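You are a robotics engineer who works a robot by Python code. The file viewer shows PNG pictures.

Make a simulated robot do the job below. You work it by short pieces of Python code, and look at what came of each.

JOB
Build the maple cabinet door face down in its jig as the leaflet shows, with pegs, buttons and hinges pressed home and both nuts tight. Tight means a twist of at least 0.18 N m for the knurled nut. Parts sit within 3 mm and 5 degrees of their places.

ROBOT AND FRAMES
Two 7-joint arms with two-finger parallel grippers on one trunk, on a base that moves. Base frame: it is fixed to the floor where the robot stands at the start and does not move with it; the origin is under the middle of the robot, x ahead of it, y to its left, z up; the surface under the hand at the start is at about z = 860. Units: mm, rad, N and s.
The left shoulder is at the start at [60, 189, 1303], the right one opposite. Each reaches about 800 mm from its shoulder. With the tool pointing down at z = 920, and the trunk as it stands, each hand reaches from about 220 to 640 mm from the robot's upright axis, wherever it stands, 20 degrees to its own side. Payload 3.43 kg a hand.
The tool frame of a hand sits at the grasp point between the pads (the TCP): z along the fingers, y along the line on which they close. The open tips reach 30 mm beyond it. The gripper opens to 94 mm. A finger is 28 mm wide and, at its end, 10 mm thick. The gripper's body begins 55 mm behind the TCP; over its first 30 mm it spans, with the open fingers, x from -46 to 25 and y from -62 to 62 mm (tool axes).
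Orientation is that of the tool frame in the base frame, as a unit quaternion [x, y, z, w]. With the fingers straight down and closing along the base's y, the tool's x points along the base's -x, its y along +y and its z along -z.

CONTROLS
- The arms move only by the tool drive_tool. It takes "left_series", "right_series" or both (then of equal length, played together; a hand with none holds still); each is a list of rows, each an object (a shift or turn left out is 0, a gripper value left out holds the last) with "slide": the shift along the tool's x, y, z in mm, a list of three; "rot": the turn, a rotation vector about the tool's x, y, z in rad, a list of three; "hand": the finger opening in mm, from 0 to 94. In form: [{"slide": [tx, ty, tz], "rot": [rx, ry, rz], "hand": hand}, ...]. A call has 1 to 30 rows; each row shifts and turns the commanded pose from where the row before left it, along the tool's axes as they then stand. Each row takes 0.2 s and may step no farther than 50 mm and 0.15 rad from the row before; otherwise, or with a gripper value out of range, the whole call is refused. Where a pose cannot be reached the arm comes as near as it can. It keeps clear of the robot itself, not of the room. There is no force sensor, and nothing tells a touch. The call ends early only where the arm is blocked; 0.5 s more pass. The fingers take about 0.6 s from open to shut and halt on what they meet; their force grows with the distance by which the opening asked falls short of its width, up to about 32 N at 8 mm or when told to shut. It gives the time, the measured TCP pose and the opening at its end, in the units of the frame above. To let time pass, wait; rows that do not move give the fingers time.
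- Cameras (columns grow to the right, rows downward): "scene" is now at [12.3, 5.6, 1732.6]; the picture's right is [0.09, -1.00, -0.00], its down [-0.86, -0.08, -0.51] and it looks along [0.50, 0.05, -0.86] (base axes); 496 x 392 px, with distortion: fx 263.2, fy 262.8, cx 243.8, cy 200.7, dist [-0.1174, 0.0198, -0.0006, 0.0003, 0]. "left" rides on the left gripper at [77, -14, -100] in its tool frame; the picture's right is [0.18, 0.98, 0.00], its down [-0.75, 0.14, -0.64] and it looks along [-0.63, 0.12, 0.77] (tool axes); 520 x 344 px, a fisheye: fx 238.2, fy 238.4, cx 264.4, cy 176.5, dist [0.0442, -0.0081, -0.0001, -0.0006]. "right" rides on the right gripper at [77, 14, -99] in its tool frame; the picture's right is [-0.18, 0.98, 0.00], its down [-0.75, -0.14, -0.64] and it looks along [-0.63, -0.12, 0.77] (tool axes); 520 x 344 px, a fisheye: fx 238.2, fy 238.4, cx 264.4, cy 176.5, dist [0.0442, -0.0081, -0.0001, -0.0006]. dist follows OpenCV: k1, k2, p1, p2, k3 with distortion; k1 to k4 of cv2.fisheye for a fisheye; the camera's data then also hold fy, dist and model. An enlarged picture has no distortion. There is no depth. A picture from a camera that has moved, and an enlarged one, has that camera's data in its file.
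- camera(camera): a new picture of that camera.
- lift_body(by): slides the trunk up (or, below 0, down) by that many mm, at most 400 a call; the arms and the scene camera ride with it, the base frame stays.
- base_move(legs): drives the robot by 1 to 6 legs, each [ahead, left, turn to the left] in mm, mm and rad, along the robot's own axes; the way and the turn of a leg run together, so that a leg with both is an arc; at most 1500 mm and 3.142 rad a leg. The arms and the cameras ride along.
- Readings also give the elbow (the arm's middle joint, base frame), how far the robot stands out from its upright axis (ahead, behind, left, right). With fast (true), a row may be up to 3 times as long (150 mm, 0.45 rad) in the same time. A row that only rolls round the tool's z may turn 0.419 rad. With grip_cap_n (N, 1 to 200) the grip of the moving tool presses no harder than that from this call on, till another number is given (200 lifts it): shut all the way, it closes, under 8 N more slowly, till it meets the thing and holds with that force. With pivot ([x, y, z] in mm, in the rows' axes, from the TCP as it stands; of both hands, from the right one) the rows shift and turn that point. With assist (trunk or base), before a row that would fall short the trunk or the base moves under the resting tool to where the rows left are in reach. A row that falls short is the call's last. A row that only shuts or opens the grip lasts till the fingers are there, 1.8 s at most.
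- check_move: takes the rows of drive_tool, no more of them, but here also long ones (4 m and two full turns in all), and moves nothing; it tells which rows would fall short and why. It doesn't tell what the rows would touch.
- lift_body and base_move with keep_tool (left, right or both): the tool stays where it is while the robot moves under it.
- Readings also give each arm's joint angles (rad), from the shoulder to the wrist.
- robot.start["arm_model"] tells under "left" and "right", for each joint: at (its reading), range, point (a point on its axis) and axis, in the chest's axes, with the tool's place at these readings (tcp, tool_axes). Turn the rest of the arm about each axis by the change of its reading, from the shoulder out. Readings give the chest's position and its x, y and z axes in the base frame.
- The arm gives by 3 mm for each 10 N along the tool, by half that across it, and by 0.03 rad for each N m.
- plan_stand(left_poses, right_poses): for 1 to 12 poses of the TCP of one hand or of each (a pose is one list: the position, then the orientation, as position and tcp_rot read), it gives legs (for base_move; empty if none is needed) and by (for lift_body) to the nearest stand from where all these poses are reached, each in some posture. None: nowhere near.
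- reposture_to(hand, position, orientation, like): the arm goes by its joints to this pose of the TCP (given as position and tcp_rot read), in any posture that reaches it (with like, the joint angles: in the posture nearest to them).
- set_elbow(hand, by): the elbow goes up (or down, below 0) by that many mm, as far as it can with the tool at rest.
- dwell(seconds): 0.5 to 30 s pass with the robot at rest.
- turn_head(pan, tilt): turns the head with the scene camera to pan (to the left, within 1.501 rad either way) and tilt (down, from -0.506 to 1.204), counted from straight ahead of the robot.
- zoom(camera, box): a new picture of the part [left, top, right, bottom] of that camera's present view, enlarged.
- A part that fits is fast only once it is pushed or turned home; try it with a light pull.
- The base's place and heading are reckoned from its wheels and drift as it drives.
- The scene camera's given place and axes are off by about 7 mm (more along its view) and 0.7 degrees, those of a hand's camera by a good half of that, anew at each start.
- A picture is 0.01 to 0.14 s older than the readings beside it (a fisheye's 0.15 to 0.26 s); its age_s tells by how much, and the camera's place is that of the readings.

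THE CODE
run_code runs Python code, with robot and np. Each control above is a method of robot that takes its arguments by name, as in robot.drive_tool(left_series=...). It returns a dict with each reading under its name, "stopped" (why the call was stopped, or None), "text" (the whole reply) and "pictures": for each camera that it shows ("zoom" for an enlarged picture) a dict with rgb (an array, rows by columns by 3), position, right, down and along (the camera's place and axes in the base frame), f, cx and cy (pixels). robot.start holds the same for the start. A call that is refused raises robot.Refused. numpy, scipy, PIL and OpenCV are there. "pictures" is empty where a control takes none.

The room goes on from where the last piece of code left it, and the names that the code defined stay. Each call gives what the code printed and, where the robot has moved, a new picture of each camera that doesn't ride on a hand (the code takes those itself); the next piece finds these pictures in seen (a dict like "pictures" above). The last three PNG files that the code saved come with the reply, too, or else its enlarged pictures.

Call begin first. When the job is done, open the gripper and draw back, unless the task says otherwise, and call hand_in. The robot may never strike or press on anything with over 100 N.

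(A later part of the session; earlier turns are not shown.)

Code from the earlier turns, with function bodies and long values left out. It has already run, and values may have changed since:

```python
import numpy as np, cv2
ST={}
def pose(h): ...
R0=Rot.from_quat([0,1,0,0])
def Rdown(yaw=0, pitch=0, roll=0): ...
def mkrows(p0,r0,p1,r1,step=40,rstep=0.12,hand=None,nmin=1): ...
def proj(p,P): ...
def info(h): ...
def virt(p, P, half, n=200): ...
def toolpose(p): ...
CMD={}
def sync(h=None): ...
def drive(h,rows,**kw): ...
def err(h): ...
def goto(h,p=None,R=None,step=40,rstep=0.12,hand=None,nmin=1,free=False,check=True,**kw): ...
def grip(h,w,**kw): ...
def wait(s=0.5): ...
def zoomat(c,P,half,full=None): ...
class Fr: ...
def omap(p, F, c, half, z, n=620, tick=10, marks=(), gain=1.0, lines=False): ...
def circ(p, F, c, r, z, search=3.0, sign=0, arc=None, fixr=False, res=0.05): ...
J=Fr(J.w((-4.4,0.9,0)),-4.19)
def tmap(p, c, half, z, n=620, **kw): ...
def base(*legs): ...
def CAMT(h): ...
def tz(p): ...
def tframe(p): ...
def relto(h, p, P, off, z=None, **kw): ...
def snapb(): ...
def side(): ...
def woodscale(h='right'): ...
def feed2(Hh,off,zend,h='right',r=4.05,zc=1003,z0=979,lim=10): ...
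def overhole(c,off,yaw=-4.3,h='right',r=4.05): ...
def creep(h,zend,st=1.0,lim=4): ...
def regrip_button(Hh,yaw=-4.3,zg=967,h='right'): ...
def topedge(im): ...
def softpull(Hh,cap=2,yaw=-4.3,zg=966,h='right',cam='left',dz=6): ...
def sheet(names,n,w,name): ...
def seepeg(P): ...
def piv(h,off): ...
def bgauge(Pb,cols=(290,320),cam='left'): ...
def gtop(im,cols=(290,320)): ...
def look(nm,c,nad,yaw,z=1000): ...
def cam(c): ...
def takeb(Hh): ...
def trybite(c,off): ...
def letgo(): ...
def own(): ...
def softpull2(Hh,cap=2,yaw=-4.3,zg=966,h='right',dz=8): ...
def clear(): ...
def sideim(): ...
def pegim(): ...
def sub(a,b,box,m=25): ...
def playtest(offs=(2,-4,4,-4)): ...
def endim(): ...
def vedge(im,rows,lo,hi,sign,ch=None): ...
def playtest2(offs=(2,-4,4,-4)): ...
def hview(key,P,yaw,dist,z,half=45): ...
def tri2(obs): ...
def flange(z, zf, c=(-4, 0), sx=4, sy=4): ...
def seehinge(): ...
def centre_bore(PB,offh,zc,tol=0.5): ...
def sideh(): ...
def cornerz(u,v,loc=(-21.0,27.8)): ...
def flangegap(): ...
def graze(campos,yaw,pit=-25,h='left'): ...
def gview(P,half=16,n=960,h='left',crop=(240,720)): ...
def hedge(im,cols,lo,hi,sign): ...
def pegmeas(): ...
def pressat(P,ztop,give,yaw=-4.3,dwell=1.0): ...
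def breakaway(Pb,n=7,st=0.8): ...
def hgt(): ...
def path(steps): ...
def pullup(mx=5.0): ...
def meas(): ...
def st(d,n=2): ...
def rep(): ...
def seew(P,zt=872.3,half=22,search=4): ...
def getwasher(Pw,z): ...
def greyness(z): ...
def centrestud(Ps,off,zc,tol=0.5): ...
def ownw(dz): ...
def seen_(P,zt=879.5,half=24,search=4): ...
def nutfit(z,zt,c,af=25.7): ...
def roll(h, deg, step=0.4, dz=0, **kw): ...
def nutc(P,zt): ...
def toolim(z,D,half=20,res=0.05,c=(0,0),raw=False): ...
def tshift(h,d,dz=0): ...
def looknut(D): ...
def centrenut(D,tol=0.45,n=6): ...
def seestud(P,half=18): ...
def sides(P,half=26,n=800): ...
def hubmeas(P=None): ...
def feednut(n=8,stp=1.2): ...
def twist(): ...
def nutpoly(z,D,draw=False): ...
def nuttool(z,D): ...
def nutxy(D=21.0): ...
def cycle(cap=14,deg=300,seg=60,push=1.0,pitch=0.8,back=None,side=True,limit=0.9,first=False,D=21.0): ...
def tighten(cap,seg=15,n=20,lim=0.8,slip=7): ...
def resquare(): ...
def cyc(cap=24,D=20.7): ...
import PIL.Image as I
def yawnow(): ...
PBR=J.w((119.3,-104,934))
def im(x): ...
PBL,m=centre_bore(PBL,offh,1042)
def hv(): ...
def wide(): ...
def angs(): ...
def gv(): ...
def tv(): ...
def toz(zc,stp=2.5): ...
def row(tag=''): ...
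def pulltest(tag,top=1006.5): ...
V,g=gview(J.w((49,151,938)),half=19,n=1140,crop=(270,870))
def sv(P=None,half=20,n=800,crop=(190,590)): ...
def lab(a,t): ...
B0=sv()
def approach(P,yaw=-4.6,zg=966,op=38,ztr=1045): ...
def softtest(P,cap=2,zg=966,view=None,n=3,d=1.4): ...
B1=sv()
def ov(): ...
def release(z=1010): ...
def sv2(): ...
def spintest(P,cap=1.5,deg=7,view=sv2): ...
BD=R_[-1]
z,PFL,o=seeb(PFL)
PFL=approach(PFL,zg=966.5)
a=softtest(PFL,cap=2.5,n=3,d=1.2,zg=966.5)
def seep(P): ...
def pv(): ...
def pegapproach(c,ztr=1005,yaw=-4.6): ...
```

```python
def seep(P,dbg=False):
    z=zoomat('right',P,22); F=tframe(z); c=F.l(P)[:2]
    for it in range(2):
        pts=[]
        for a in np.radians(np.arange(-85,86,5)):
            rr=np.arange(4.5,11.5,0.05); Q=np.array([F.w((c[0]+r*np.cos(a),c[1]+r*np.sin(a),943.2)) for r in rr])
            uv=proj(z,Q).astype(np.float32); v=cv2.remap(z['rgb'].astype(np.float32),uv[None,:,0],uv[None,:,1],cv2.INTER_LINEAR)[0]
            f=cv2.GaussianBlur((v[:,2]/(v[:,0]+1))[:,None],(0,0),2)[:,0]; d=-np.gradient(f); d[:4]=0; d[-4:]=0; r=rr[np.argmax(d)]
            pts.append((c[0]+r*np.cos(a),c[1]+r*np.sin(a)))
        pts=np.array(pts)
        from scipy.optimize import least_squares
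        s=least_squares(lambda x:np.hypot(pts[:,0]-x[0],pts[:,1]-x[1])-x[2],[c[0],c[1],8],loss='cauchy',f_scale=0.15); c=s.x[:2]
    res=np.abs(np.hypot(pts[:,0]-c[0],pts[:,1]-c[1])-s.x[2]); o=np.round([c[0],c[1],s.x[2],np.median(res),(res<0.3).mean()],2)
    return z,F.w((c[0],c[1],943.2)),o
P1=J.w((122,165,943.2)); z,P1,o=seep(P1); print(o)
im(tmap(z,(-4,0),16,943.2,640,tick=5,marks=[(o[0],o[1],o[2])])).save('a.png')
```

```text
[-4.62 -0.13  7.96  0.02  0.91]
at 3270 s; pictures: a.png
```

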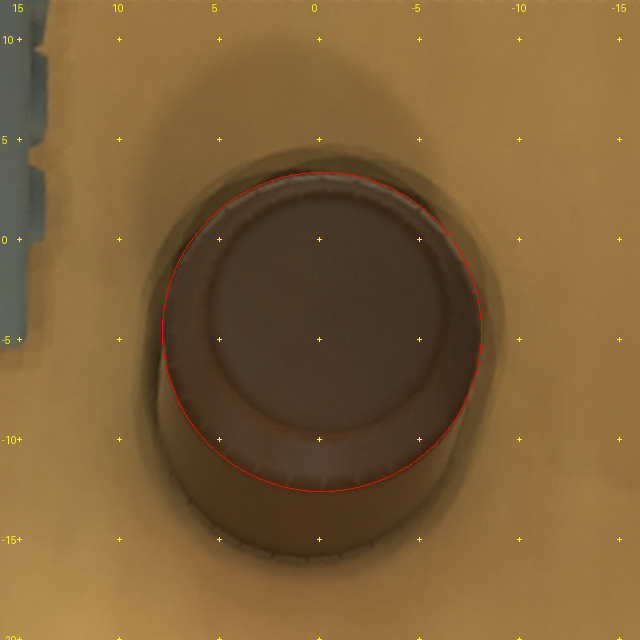

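```python
def pegtest(P,cap=2.5,zg=967,n=3,d=1.4):
    z,P,o=seep(P); assert o[4]>0.6,o; relto('right',z,P,(-4,0),980,step=7); wait()
    z,P,o=seep(P); assert o[4]>0.6,o; relto('right',z,P,(-4,0),zg,step=6); wait()
    for k in range(8):
        z,P,o=seep(P); assert o[4]>0.5,o
        if abs(o[1])<0.3 or k==7: break
        tshift('right',(0,o[1]*0.6))
    print(o,pose('right')[0])
    grip('right',0,grip_cap_n=cap); wait(1.0); a=lab(pv(),'gap %.1f z%.1f'%(ST['right_finger_gap'],pose('right')[0][2]))
    for k in range(n): st(d)
    b=lab(pv(),'gap %.1f z%.1f'%(ST['right_finger_gap'],pose('right')[0][2]))
    return P,np.hstack([a,b])
P1,a=pegtest(P1); I.fromarray(a).save('a.png')
V,g=gview(np.r_[P1[:2],942],half=22,n=800,crop=(150,650)); I.fromarray(g).save('b.png')
```

```text
[-2.79 -0.18  8.05  0.01  1.  ] [580.1 267.4 967.8]
at 3278 s; pictures: scene, a.png, b.png
```

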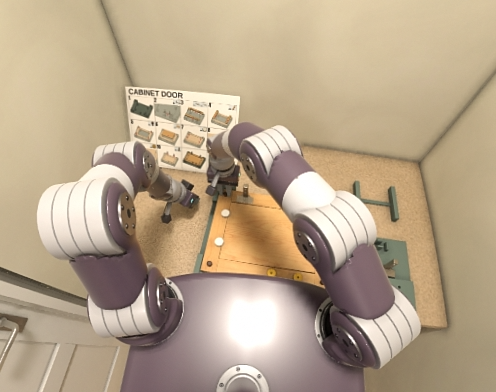

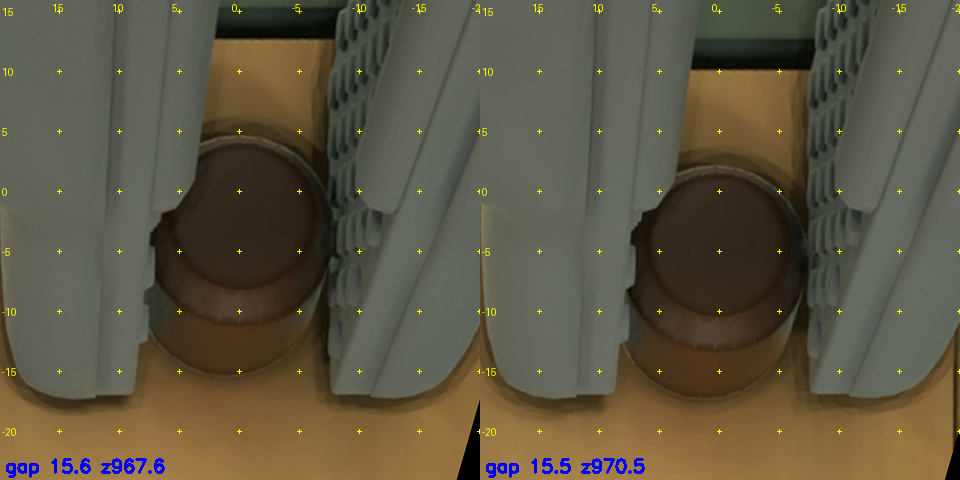

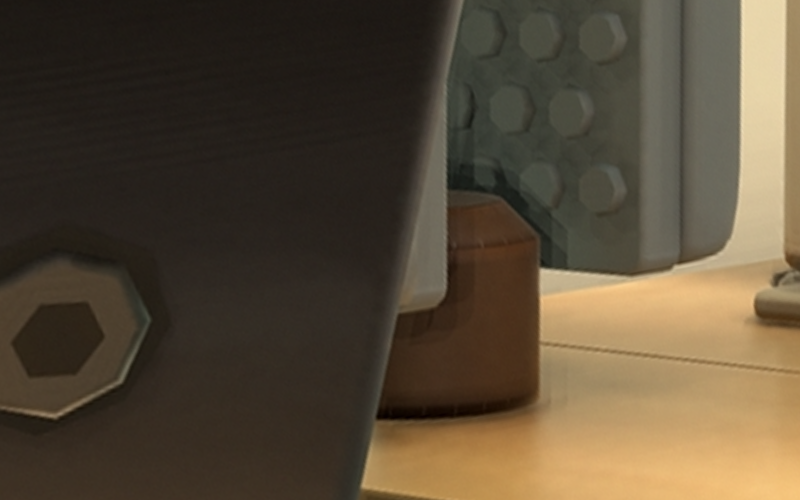

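```python
def relp(z=1045):
    grip('right',28,grip_cap_n=200); wait(); goto('right',np.r_[CMD['right'][0][:2],985],step=8); goto('right',np.r_[CMD['right'][0][:2],z],step=15); wait()
def pegover(c,ztr=1045,yaw=-4.6):
    h='right'; P=J.w((c[0],c[1],943.2)); Y=Fr(P,yaw)
    goto(h,np.r_[CMD[h][0][:2],max(ztr,CMD[h][0][2])],free=True)
    goto(h,Y.w((4,0,ztr)),Rdown(yaw),hand=28,free=True); wait()
    goto(h,Y.w((4,0,993)),free=True,step=12); wait()
    z,P,o=seep(P); print(o); return P
relp(1050)
P2=pegover((118.5,-170.7),ztr=1050)
P2,a=pegtest(P2); I.fromarray(a).save('a.png')
```

```text
[-3.76 -0.29  7.99  0.    0.94]
[-4.49 -0.03  7.96  0.02  1.  ] [551.1 -66.4 966.5]
at 3300 s; pictures: scene, a.png
```

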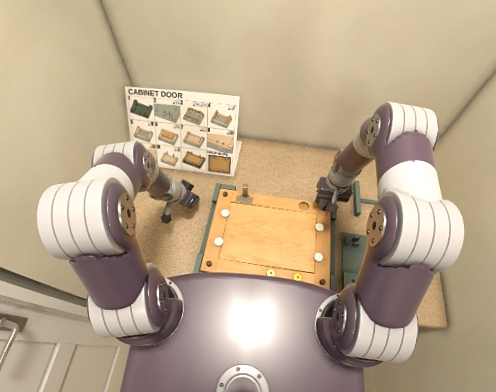

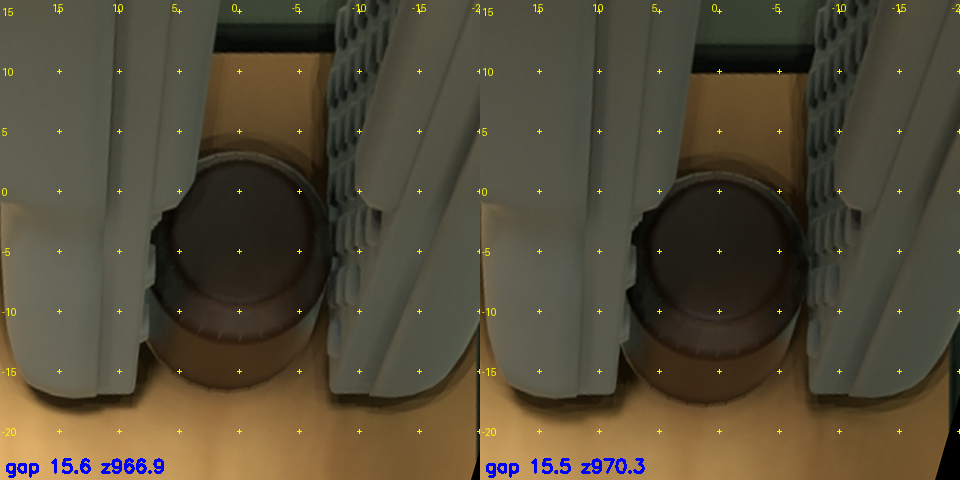

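```python
relp(1050)
goto('left',np.r_[CMD['left'][0][:2],1000],step=20,free=True); goto('left',[500,460,1100],Rdown(0),hand=94,free=True); wait()
base((-130,-40,0)); info('right'); info('left')
P3=pegover((-126,-168.7),ztr=1030)
P3,a=pegtest(P3); I.fromarray(a).save('a.png')
```

```text
base [-28.3, 121.1, -0.014] None
   q [0.089, 0.464, 0.569, 1.574, 0.0, 0.538, -0.017] elbow [253.7, -87.3, 1472.4] chest [-25.4, 123.9, 1279.7] out [500.0, 250.0, 365.0, 273.0]
   q [0.326, 0.534, 0.045, 2.077, -0.002, 0.485, -0.311] elbow [221.3, 370.9, 1527.3] chest [-25.4, 123.9, 1279.7] out [500.0, 250.0, 365.0, 273.0]
[-3.93  1.34  7.98  0.01  0.94]
[-4.91  0.15  8.03  0.02  0.97] [309.3 -46.5 967.6]
at 3324 s; pictures: scene, a.png
```

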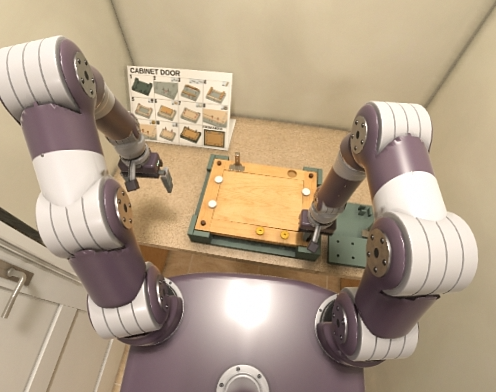

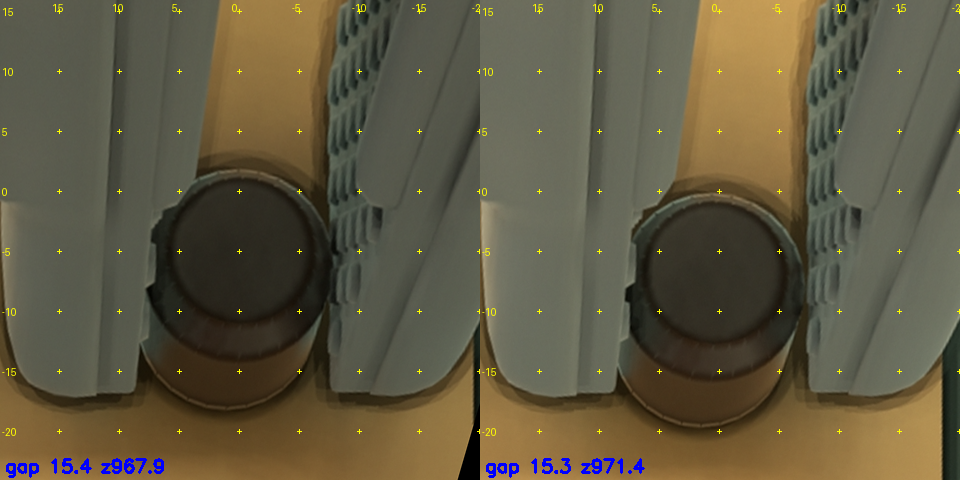

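```python
relp(1020)
goto('left',[360,520,1120],Rdown(0),free=True); wait()
P4=pegover((-122.5,166.8),ztr=1020); info('right')
P4,a=pegtest(P4); I.fromarray(a).save('a.png')
```

```text
[-2.13 -0.09  8.04  0.01  0.94]
   q [-0.869, 0.82, 0.473, 1.223, -0.003, 0.621, 0.935] elbow [210.6, 143.0, 1398.3] chest [-25.5, 126.2, 1277.8] out [439.0, 250.0, 463.0, 279.0]
[-3.39  0.23  8.04  0.01  0.97] [337.6 285.9 967.8]
at 3345 s; pictures: scene, a.png
```

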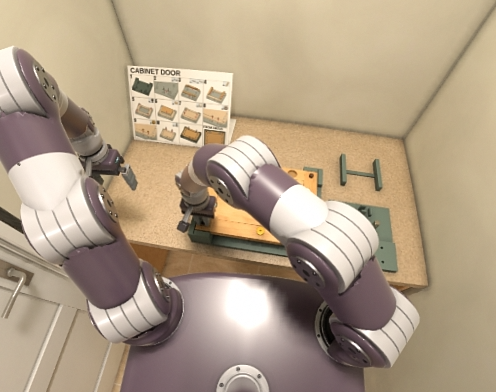

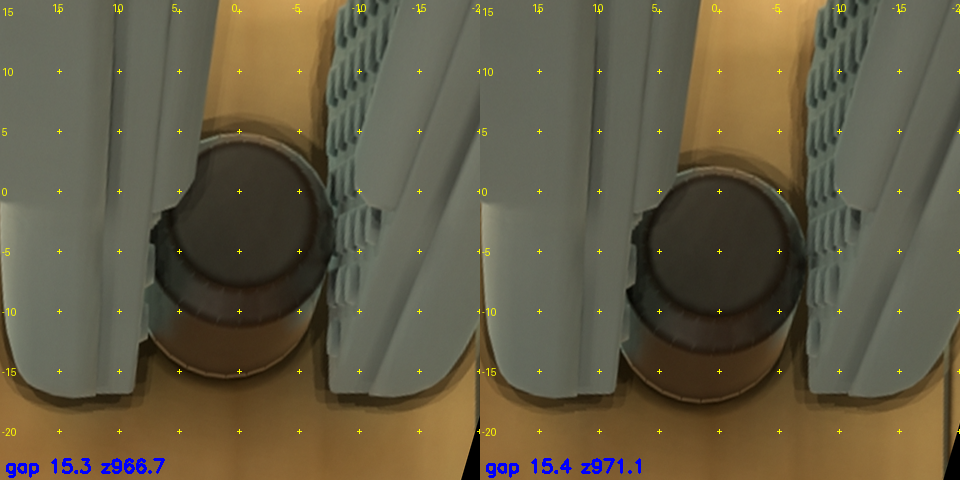

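```python
relp(1050)
goto('right',[380,0,1060],Rdown(-4.6),hand=40,free=True); goto('left',[350,440,1120],Rdown(0),free=True); wait()
base((100,-30,0))
goto('right',[386,-278,1050],Rdown(-8),hand=40,free=True); wait()
goto('right',[386,-278,992],step=15); wait(); info('right')
z=zoomat('right',np.array([378,-278,885.]),55)
im(tmap(z,(-10,0),40,877.5,720,tick=5)).save('a.png'); I.fromarray(z['rgb']).save('b.png'); print(tframe(z).w((0,0,0)))
```

```text
base [72.8, 91.8, -0.008] None
   q [0.607, 0.401, 0.773, 1.763, 0.014, 0.201, -0.497] elbow [310.7, -225.1, 1451.1] chest [74.2, 91.1, 1279.2] out [426.0, 264.0, 381.0, 417.0]
[ 385.33 -278.11    0.  ]
at 3359 s; pictures: scene, a.png, b.png
```

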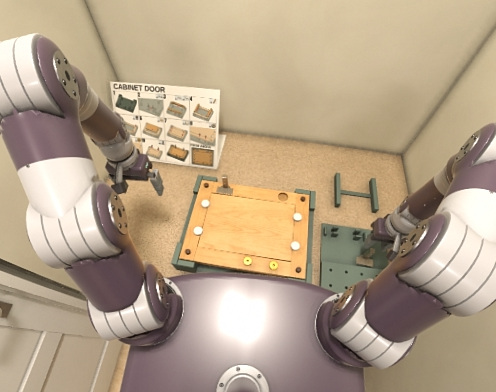

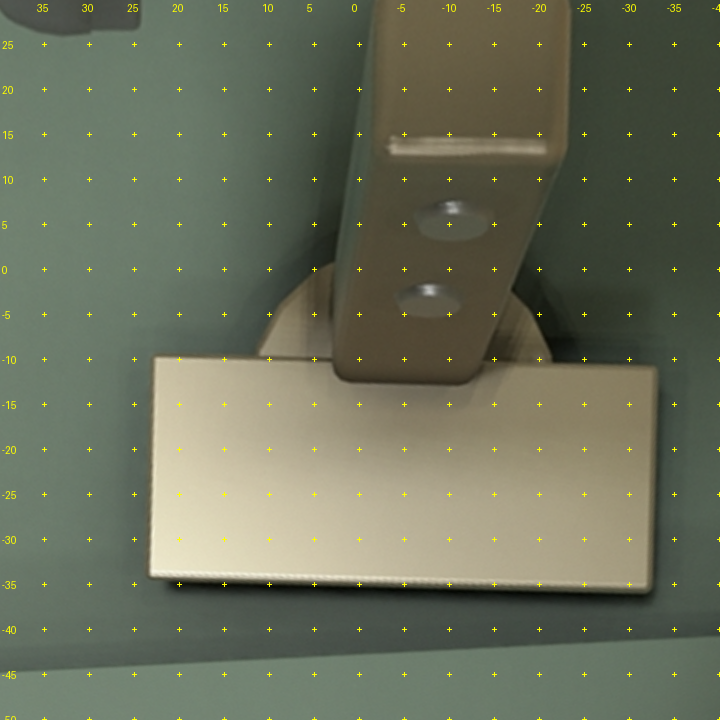

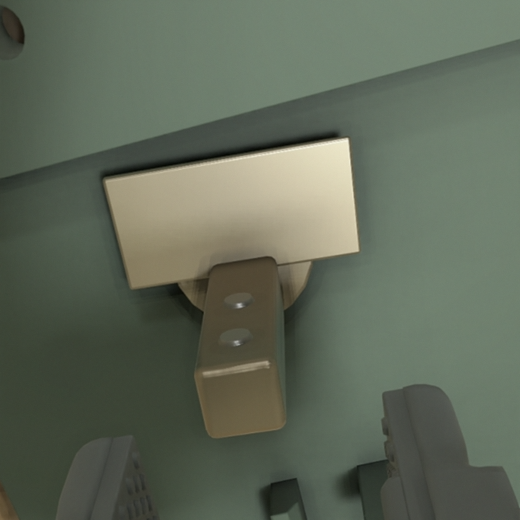

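```python
F=tframe(z); yaw=float((toolpose(z)[1]*R0.inv()).as_euler('ZYX',degrees=True)[0]); print(yaw)
HQ=F.w((-10.2,-5.15,877.5)); Y=Fr(HQ,yaw-1.3)
goto('right',Y.w((3.6,0,985))-np.r_[err('right')[0][:2],0],Rdown(-9.3),step=6); wait()
z=zoomat('right',HQ+[-8,0,5],48); im(tmap(z,(-10,0),36,877.5,620,tick=5)).save('a.png'); print(pose('right')[0])
```

```text
-7.793992159601946
[ 378.  -282.7  986.2]
at 3360 s; pictures: scene, a.png
```

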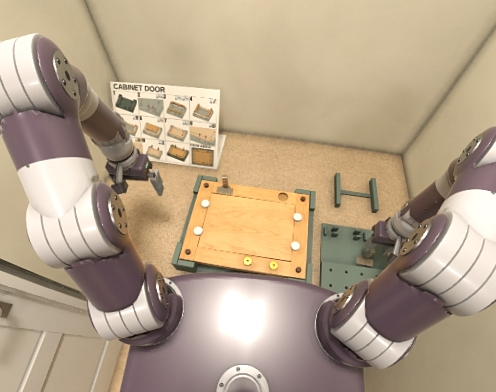

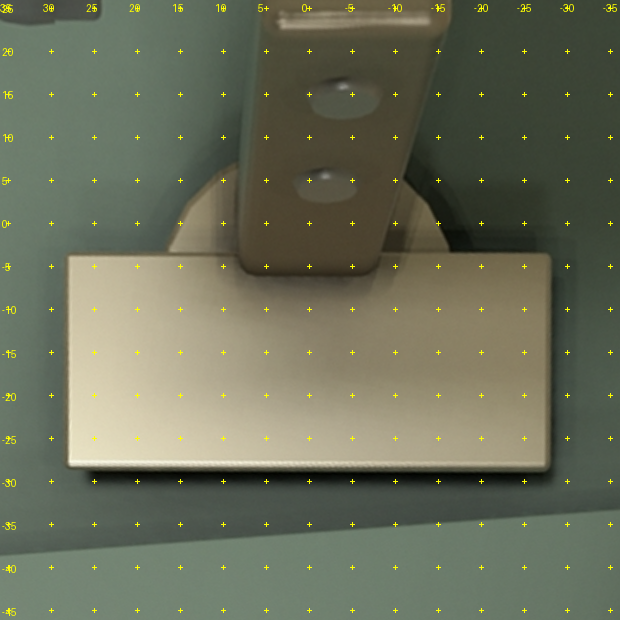

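```python
goto('right',np.r_[CMD['right'][0][:2],947.5],step=9); wait(); print(pose('right')[0])
z=seehinge(); a=im(tmap(z,(-10,0),36,877.5,620,tick=5))
grip('right',0,grip_cap_n=200); wait(0.8); print(ST['right_finger_gap'],pose('right')[0]); zg=pose('right')[0][2]
goto('right',np.r_[CMD['right'][0][:2],975],step=6); goto('right',np.r_[CMD['right'][0][:2],1065],step=18); wait()
z=seehinge(); t=pose('right')[0]; c=im(tmap(z,(-10,0),36,t[2]-(zg-877.5),620,tick=5)); print(t,ST['right_finger_gap'])
I.fromarray(np.hstack([np.array(a),np.array(c)])).save('a.png')
```

```text
[ 378.9 -284.1  949. ]
15.2 [ 378.3 -283.8  946.7]
[ 376.1 -283.1 1065.7] 15.2
at 3367 s; pictures: scene, a.png
```

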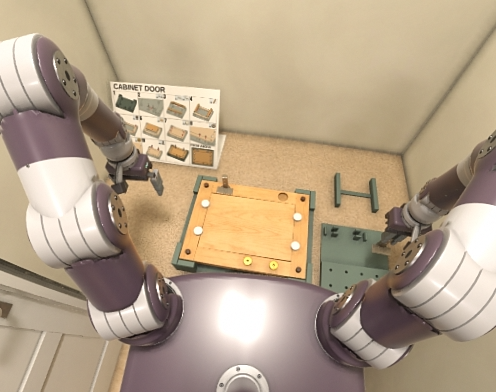

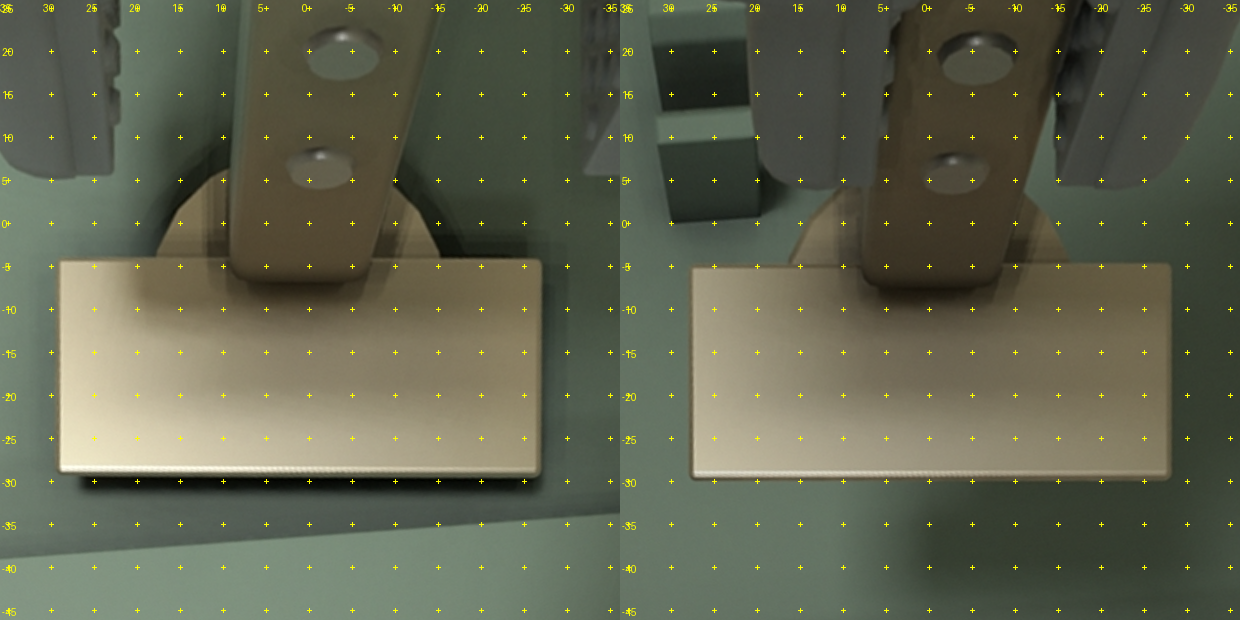

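```python
offh=(-8.3,-0.2); DZF=70.0
goto('right',[PBR[0]+18,PBR[1],1075],Rdown(-4.6),step=30,free=True); wait(); info('right')
z=zoomat('right',PBR+[-15,0,0],70); F=tframe(z); print(F.l(PBR))
o=circ(z,F,F.l(PBR)[:2],17.6,934,search=6,sign=1,fixr=True,arc=(90,270)); print(o)
im(tmap(z,(-35,0),65,934,800,tick=10,marks=[(o[0],o[1],17.6)] if o is not None else ())).save('a.png')
```

```text
q [-0.23, 0.606, 0.449, 1.363, -0.005, 0.726, 0.298] elbow [368.0, -44.1, 1455.7] chest [75.3, 93.7, 1279.0] out [551.0, 264.0, 382.0, 267.0]
[-18.84  -1.72 934.  ]
[-16.98  -2.56  17.6    0.05   1.  ]
at 3370 s; pictures: scene, a.png
```

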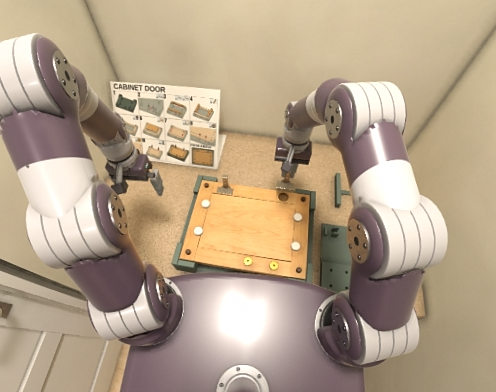

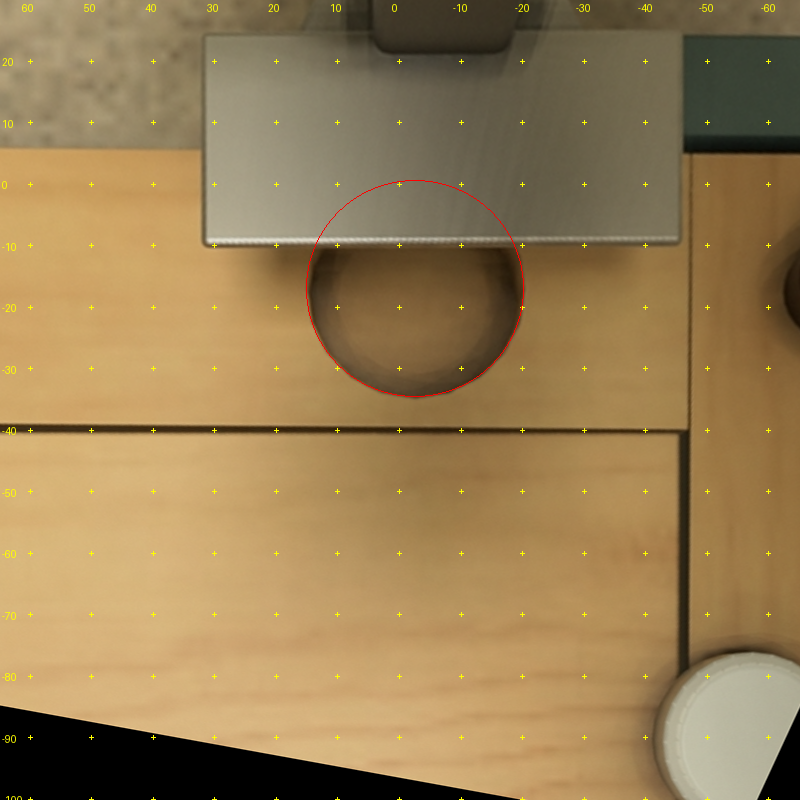

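```python
PBR=F.w((o[0],o[1],934)); print(PBR)
goto('right',CMD['right'][0],Rdown(-5.3)); wait()
z=zoomat('right',PBR+[-15,0,0],70); relto('right',z,PBR,offh); wait()
PBR,m=centre_bore(PBR,offh,1042,tol=0.45); im(m).save('a.png'); print(PBR,pose('right')[0],err('right'))
z=zoomat('right',PBR+[-20,0,0],60); im(tmap(z,(-25,0),50,934,900,tick=10)).save('b.png')
```

```text
[555.12  -1.4  934.  ]
  bore [-8.16  1.48 17.6   0.06  0.96]
  bore [-8.25 -0.85 17.6   0.1   0.92]
  bore [-8.63 -0.24 17.6   0.1   0.96]
[554.34  -1.47 934.  ] [ 563.    -1.3 1041.4] (array([-1.21, -0.42, -0.6 ]), array([-0.33,  0.24,  0.49]))
at 3377 s; pictures: scene, a.png, b.png
```

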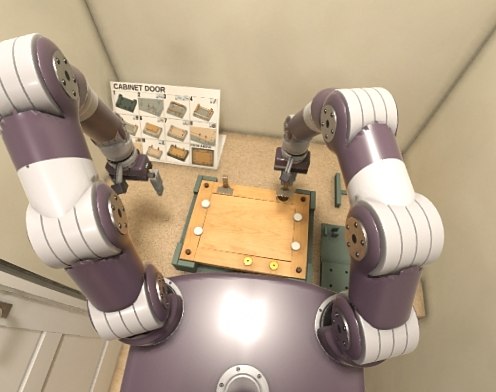

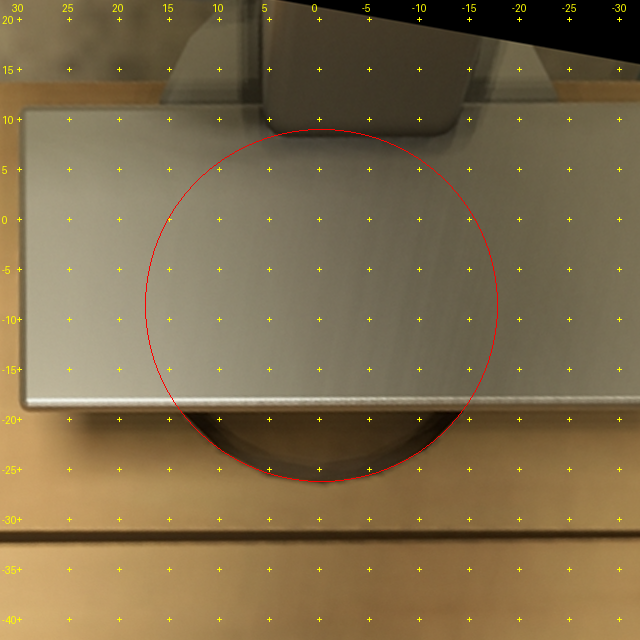

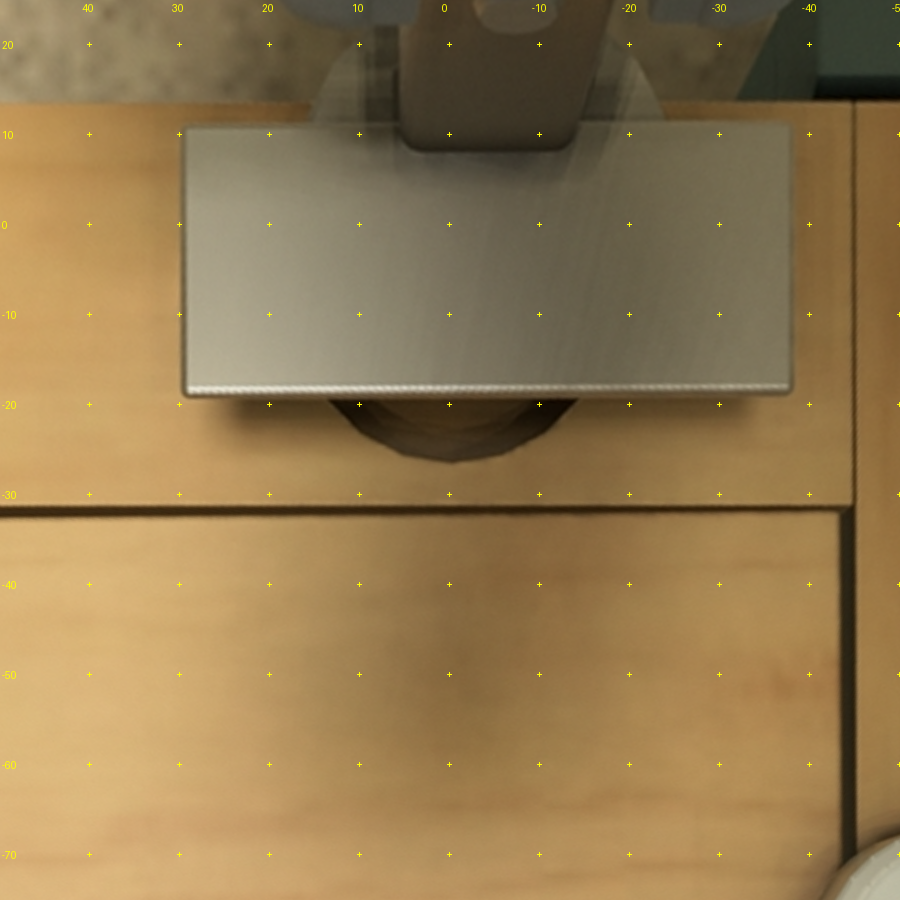

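```python
goto('right',np.r_[CMD['right'][0][:2],1020],step=6); wait(); print(pose('right')[0],err('right'))
log=creep('right',1008,st=1.5,lim=4.5)
if log[-1][1]<=4.5:
    log=creep('right',993,st=1.5,lim=8.5)
z=seehinge(); t=pose('right')[0]; print(t,err('right'),CMD['right'][0])
im(tmap(z,(-12,0),36,t[2]-70.5,720,tick=5)).save('a.png')
```

```text
[ 564.6   -1.5 1019.4] (array([ 0.39, -0.62, -0.6 ]), array([-0.33,  0.24,  0.49]))
[(1017.0, -1.5), (1017.2, 0.2), (1014.2, -1.3), (1013.5, -0.5), (1010.5, -2.0), (1008.9, -2.1), (1008.8, -0.7), (1005.5, -2.5)]
[(1004.6, -1.9), (1003.1, -1.9), (1003.1, -0.4), (1003.1, 1.1), (1003.1, 2.6), (1003.1, 4.1), (1003.1, 5.6), (1003.1, 7.1), (1003.0, 8.5)]
[ 563.2   -1.9 1003. ] (array([-1.01, -1.02,  8.5 ]), array([-0.11,  0.01,  0.14])) [564.21  -0.88 994.5 ]
at 3398 s; pictures: scene, a.png
```

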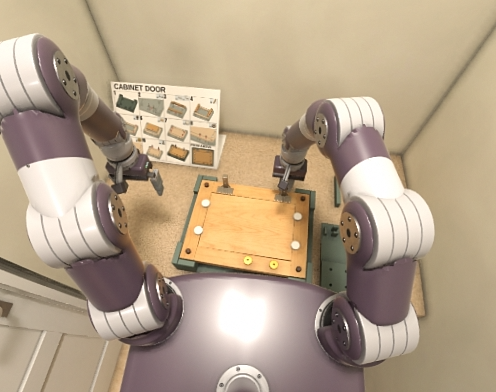

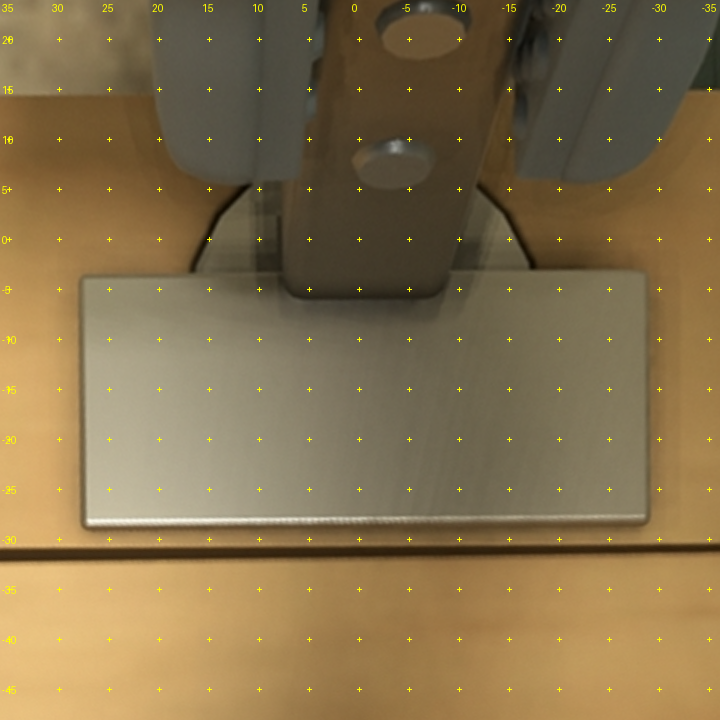

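```python
def hv2():
    z=seehinge(); return np.array(im(tmap(z,(-10,0),34,toolpose(z)[0][2]-69.5,640,tick=10)))
toz(999); toz(1003); toz(1004)
grip('right',0,grip_cap_n=5); wait(0.8); a=lab(hv2(),'z%.1f gap %.1f'%(pose('right')[0][2],ST['right_finger_gap']))
for k in range(4): st(1.4)
b=lab(hv2(),'z%.1f gap %.1f'%(pose('right')[0][2],ST['right_finger_gap']))
I.fromarray(np.hstack([a,b])).save('a.png')
```

```text
at 3408 s; pictures: scene, a.png
```

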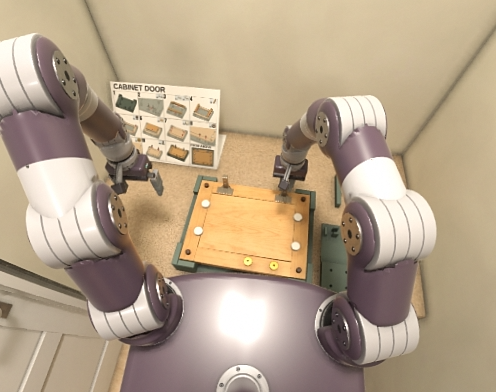

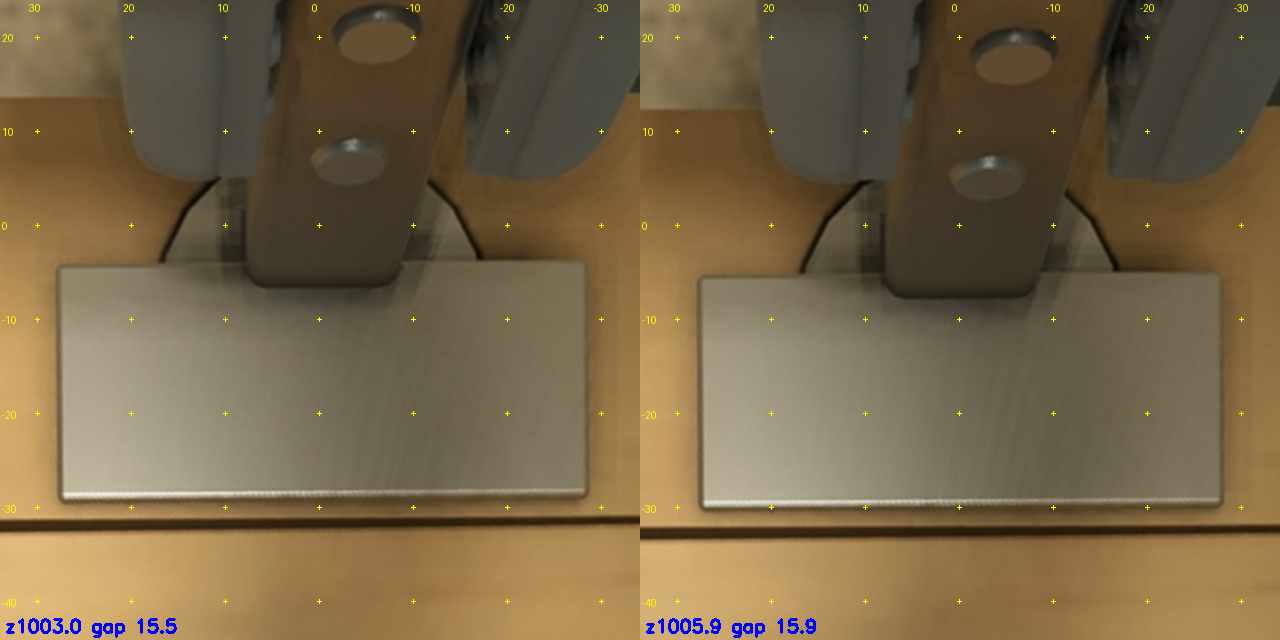

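```python
grip('right',44,grip_cap_n=200); wait(); sync('right')
goto('right',np.r_[CMD['right'][0][:2],1045],step=10); wait()
def hlook(PB,yaw=-5.0):
    Y=Fr(PB,yaw); goto('right',Y.w((30,0,1050)),Rdown(yaw),hand=70,free=True); wait()
    z=zoomat('right',Y.w((-3,0,934)),40); return np.array(im(omap(z,Y,(-3,0),32,934,700,tick=10)))
a=hlook(PBR)
try:
    b=hlook(PBL)
except Exception as e:
    print(e); b=a*0
I.fromarray(np.hstack([b,a])).save('a.png')
```

```text
note: off by [-0.97 -4.25 -2.5 ] [ 0.11 -0.12 -0.16]
at 3415 s; pictures: scene, a.png
```

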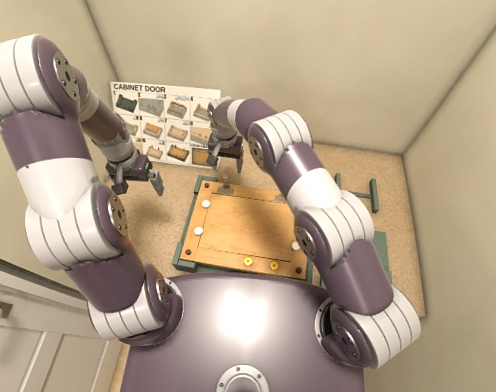

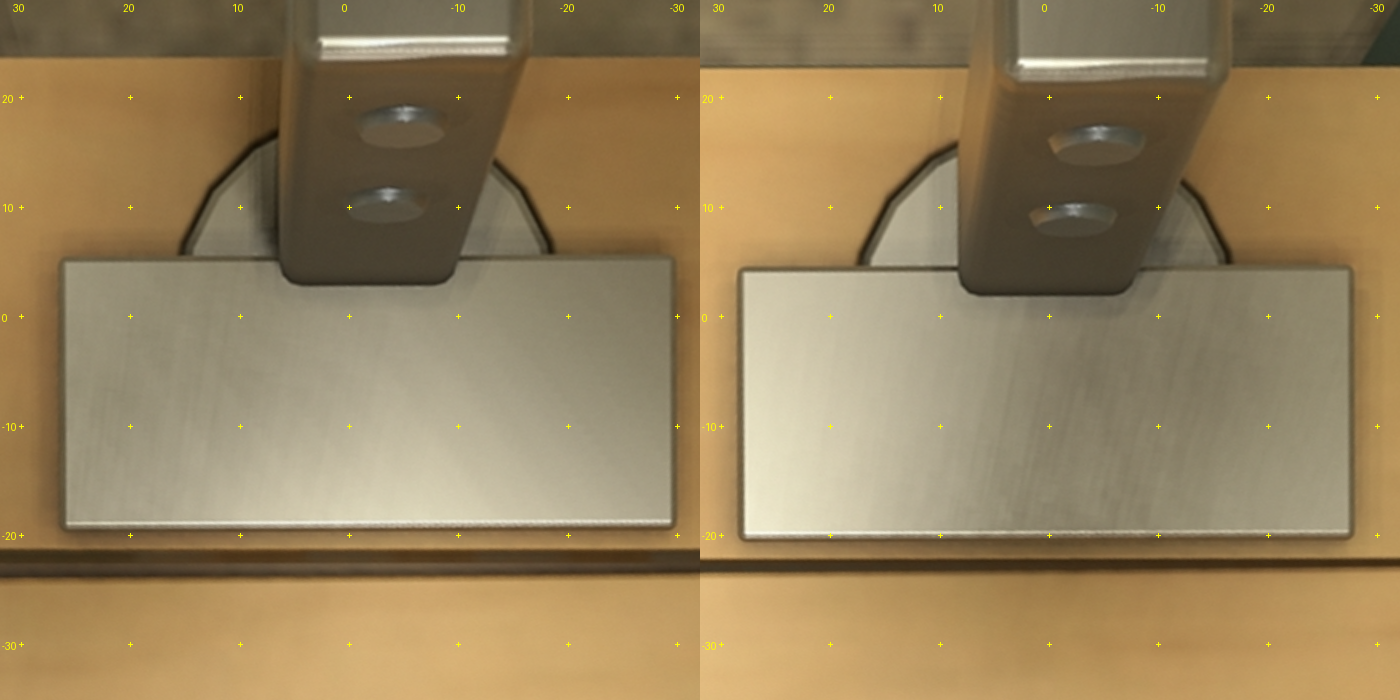

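```python
goto('right',[480,-60,1090],Rdown(0),hand=94,free=True); wait()
def prof(a,c0,c1):
    return a[:,c0:c1].astype(float).sum(2).mean(1)
ims=[('B0 latched',B0,378),('B1 latched',B1,412),('BD dropped',BD,407)]
out=[]
for n,a,c in ims:
    p=prof(a,c-25,c+25); i=300+np.argmin(p[300:345]); top=40+np.argmax(np.abs(np.gradient(p))[40:70])
    print(n,i,top,np.round(p[i-12:i+22:2]/p[i+25:i+35].mean(),2))
    out.append(cv2.resize(a[i-40:i+30,c-150:c+150],None,fx=4,fy=4,interpolation=cv2.INTER_CUBIC))
I.fromarray(np.vstack([np.clip(o.astype(float)*150/o[-20:].mean(),0,255).astype(np.uint8) for o in out])).save('a.png')
```

```text
note: off by [-1.6 -3.5 -2.6] [ 0.23 -0.11 -0.23]
B0 latched 323 53 [0.29 0.28 0.25 0.21 0.19 0.17 0.13 0.16 0.28 0.46 0.63 0.75 0.82 0.85 0.88 0.9  0.93]
B1 latched 325 54 [0.39 0.36 0.32 0.28 0.25 0.22 0.18 0.21 0.34 0.48 0.56 0.6  0.65 0.73 0.8  0.84 0.88]
BD dropped 332 57 [0.35 0.3  0.26 0.24 0.22 0.18 0.16 0.25 0.44 0.6  0.67 0.7  0.75 0.8  0.84 0.88 0.92]
at 3418 s; pictures: scene, a.png
```

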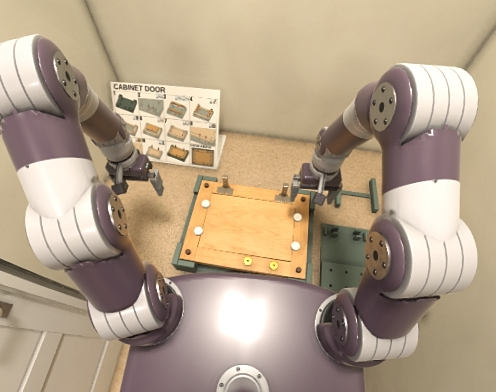

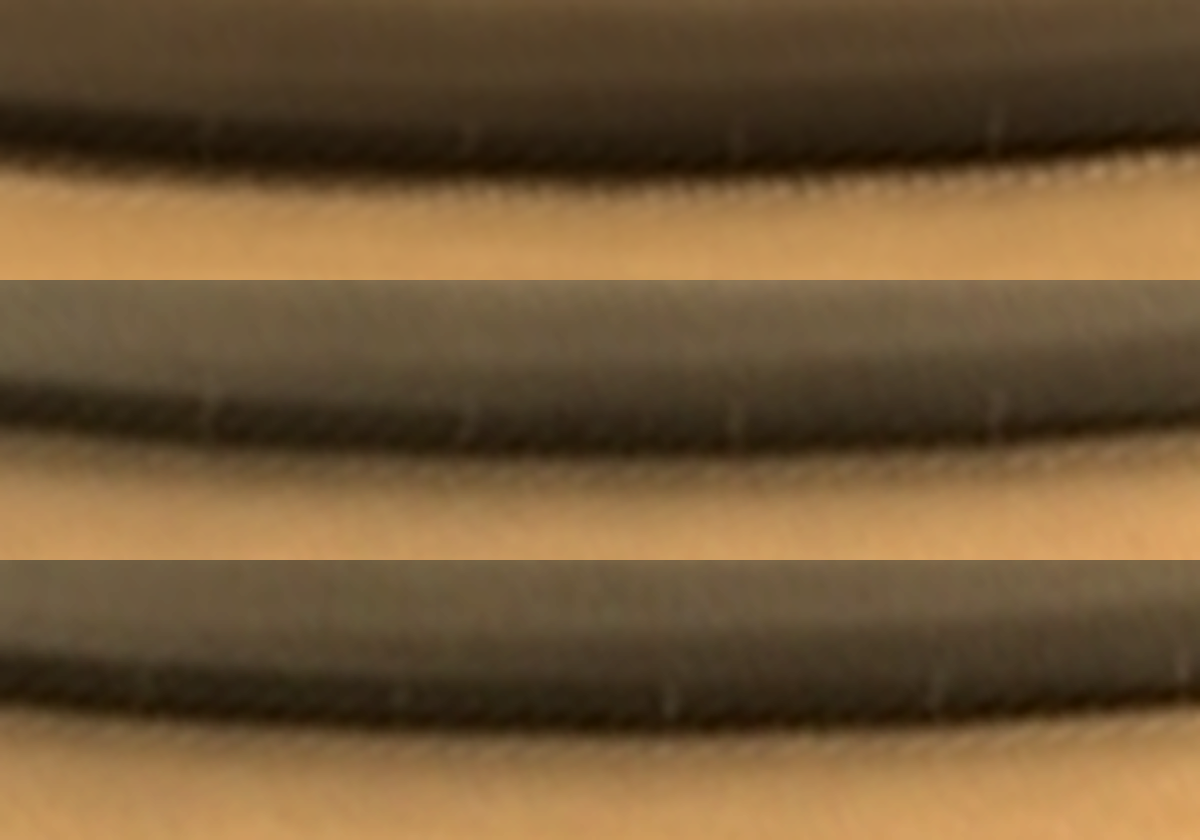

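```python
def lowpose(c,D=185,az=-68,off=46,pit=-50,z=935):
    cl=np.array(c,float)-D*np.array([np.cos(np.radians(az)),np.sin(np.radians(az))])
    cp=J.w((cl[0],cl[1],z)); R=Rdown(az-4.2+off,pit); return cp-R.apply(CAMT('left')),R,cp
for c in [(49,151),(-51,152),(122,165),(-122,167),(112,110)]:
    p,R,cp=lowpose(c,D=185 if c[1]>140 else 235); p_,r_=CMD['left']; top=np.r_[p[:2],1020]
    rows=mkrows(p_,r_,top,R,step=45)+mkrows(top,R,p,R,step=45)
    print(c,np.round(p),np.round(J.l(p)),robot.check_move(left_series=rows[:30])['text'][:260])
```

```text
(49, 151) [572. 389. 933.] [109. 286. 933.] every row is in reach
(-51, 152) [472. 397. 933.] [  9. 287. 933.] every row is in reach
(122, 165) [646. 398. 933.] [182. 300. 933.] every row is in reach
(-122, 167) [403. 418. 933.] [-62. 302. 933.] every row is in reach
(112, 110) [617. 391. 933.] [154. 291. 933.] every row is in reach
at 3418 s; pictures: scene
```

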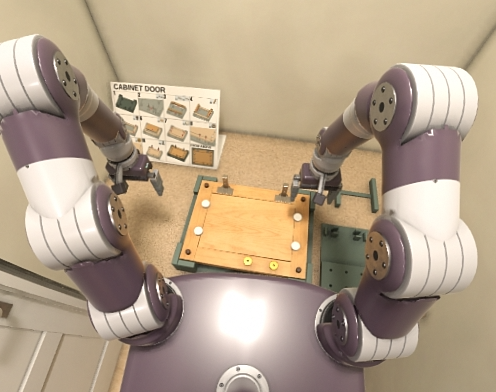

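```python
def golow(c,**kw):
    p,R,cp=lowpose(c,**kw)
    if CMD['left'][0][2]<1000 and np.linalg.norm(CMD['left'][0][:2]-p[:2])>130: goto('left',np.r_[CMD['left'][0][:2],1020],step=20,free=True)
    if CMD['left'][0][2]>=1000: goto('left',np.r_[p[:2],1020],R,hand=10,free=True); wait(); info('left')
    goto('left',p,R,step=15,free=True); wait()
golow((49,151)); info('left')
z=zoomat('left',J.w((49,151,938)),24); print(z['position']); I.fromarray(virt(z,J.w((49,151,938)),20,1200)['rgb'][300:900]).save('a.png')
r=robot.camera(camera='left'); I.fromarray(cv2.resize(r['pictures']['left']['rgb'],None,fx=2,fy=2,interpolation=cv2.INTER_CUBIC)).save('b.png')
```

```text
q [0.555, 0.321, 1.292, 1.138, 1.784, 0.719, -2.637] elbow [313.2, 388.8, 1388.9] chest [73.6, 93.6, 1279.5] out [529.0, 264.0, 430.0, 263.0]
   q [0.552, 0.665, 1.29, 0.894, 1.894, 0.744, -2.78] elbow [336.4, 400.7, 1314.9] chest [74.9, 93.0, 1282.0] out [531.0, 264.0, 429.0, 263.0]
[444.36 433.47 934.39]
at 3422 s; pictures: scene, a.png, b.png
```

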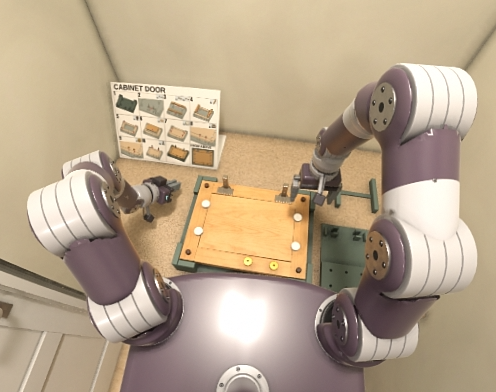

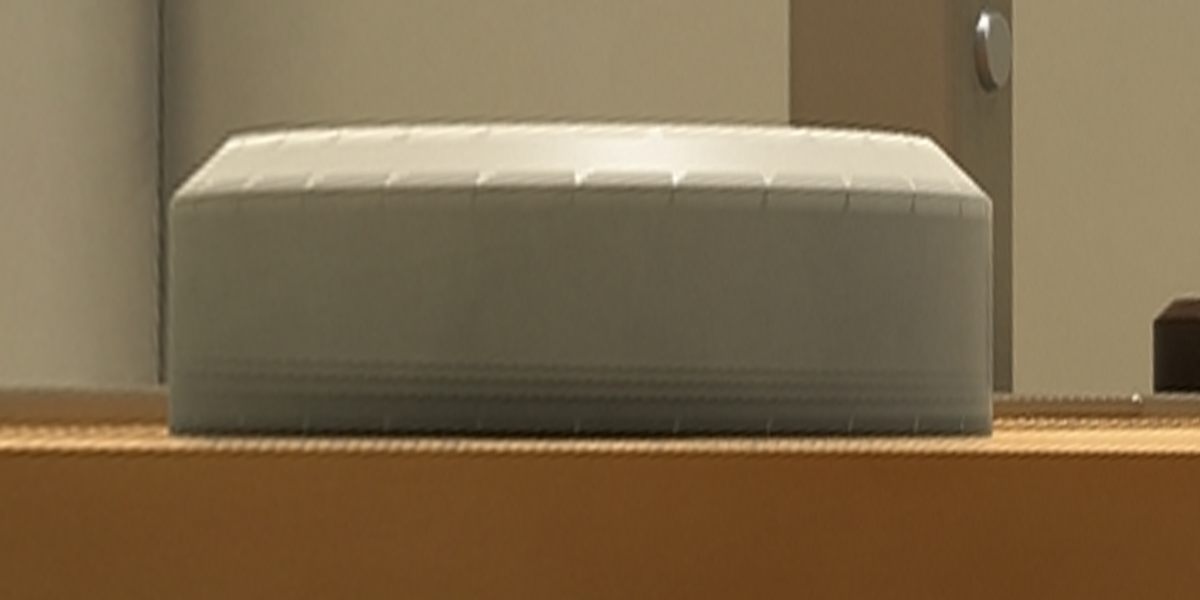

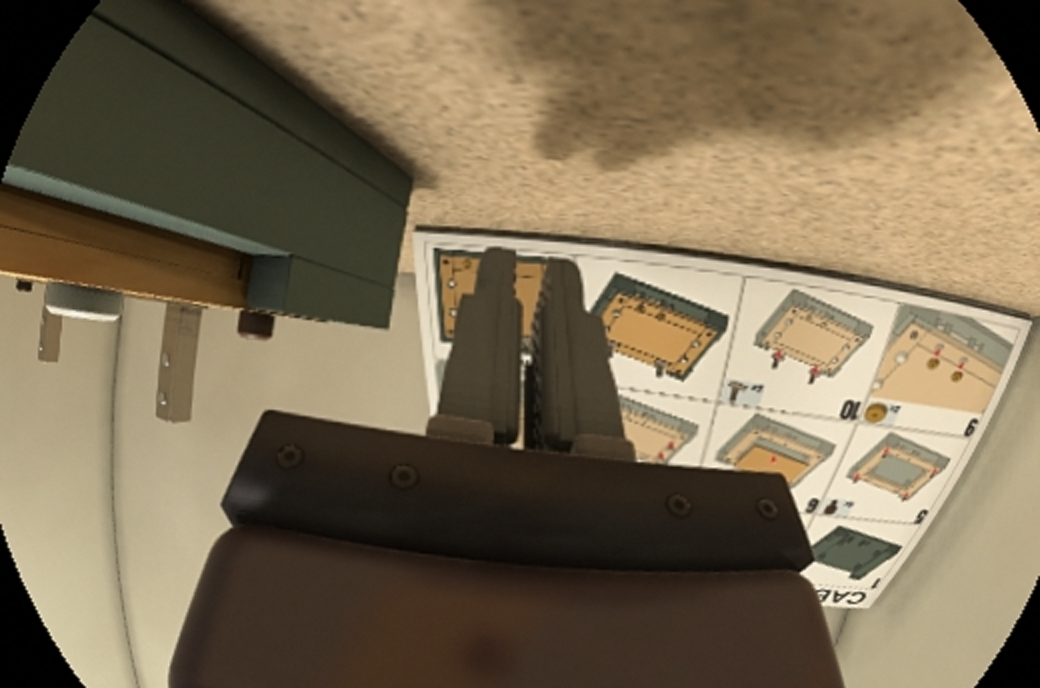

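```python
def lv(c,half=20,n=1200,rows=(640,800),zc=938):
    P=J.w((c[0],c[1],zc)); z=zoomat('left',P,half+4); return virt(z,P,half,n)['rgb'][rows[0]:rows[1]].copy(),z['position'][2]
def lstep(d):
    p_,r_=CMD['left']; drive('left',mkrows(p_,r_,p_+[0,0,d],r_,step=2.5,nmin=2)); wait()
R_=[]
for d in (-1.2,-0.7,-0.7):
    lstep(d); a,zz=lv((49,151)); R_.append(lab(a,'cam z %.1f'%zz))
I.fromarray(np.vstack(R_)).save('a.png')
r=robot.zoom(camera='scene',box=[150,110,228,172]); I.fromarray(r['pictures']['zoom']['rgb']).resize((1000,795),I.BICUBIC).save('b.png')
```

```text
at 3426 s; pictures: scene, a.png, b.png
```

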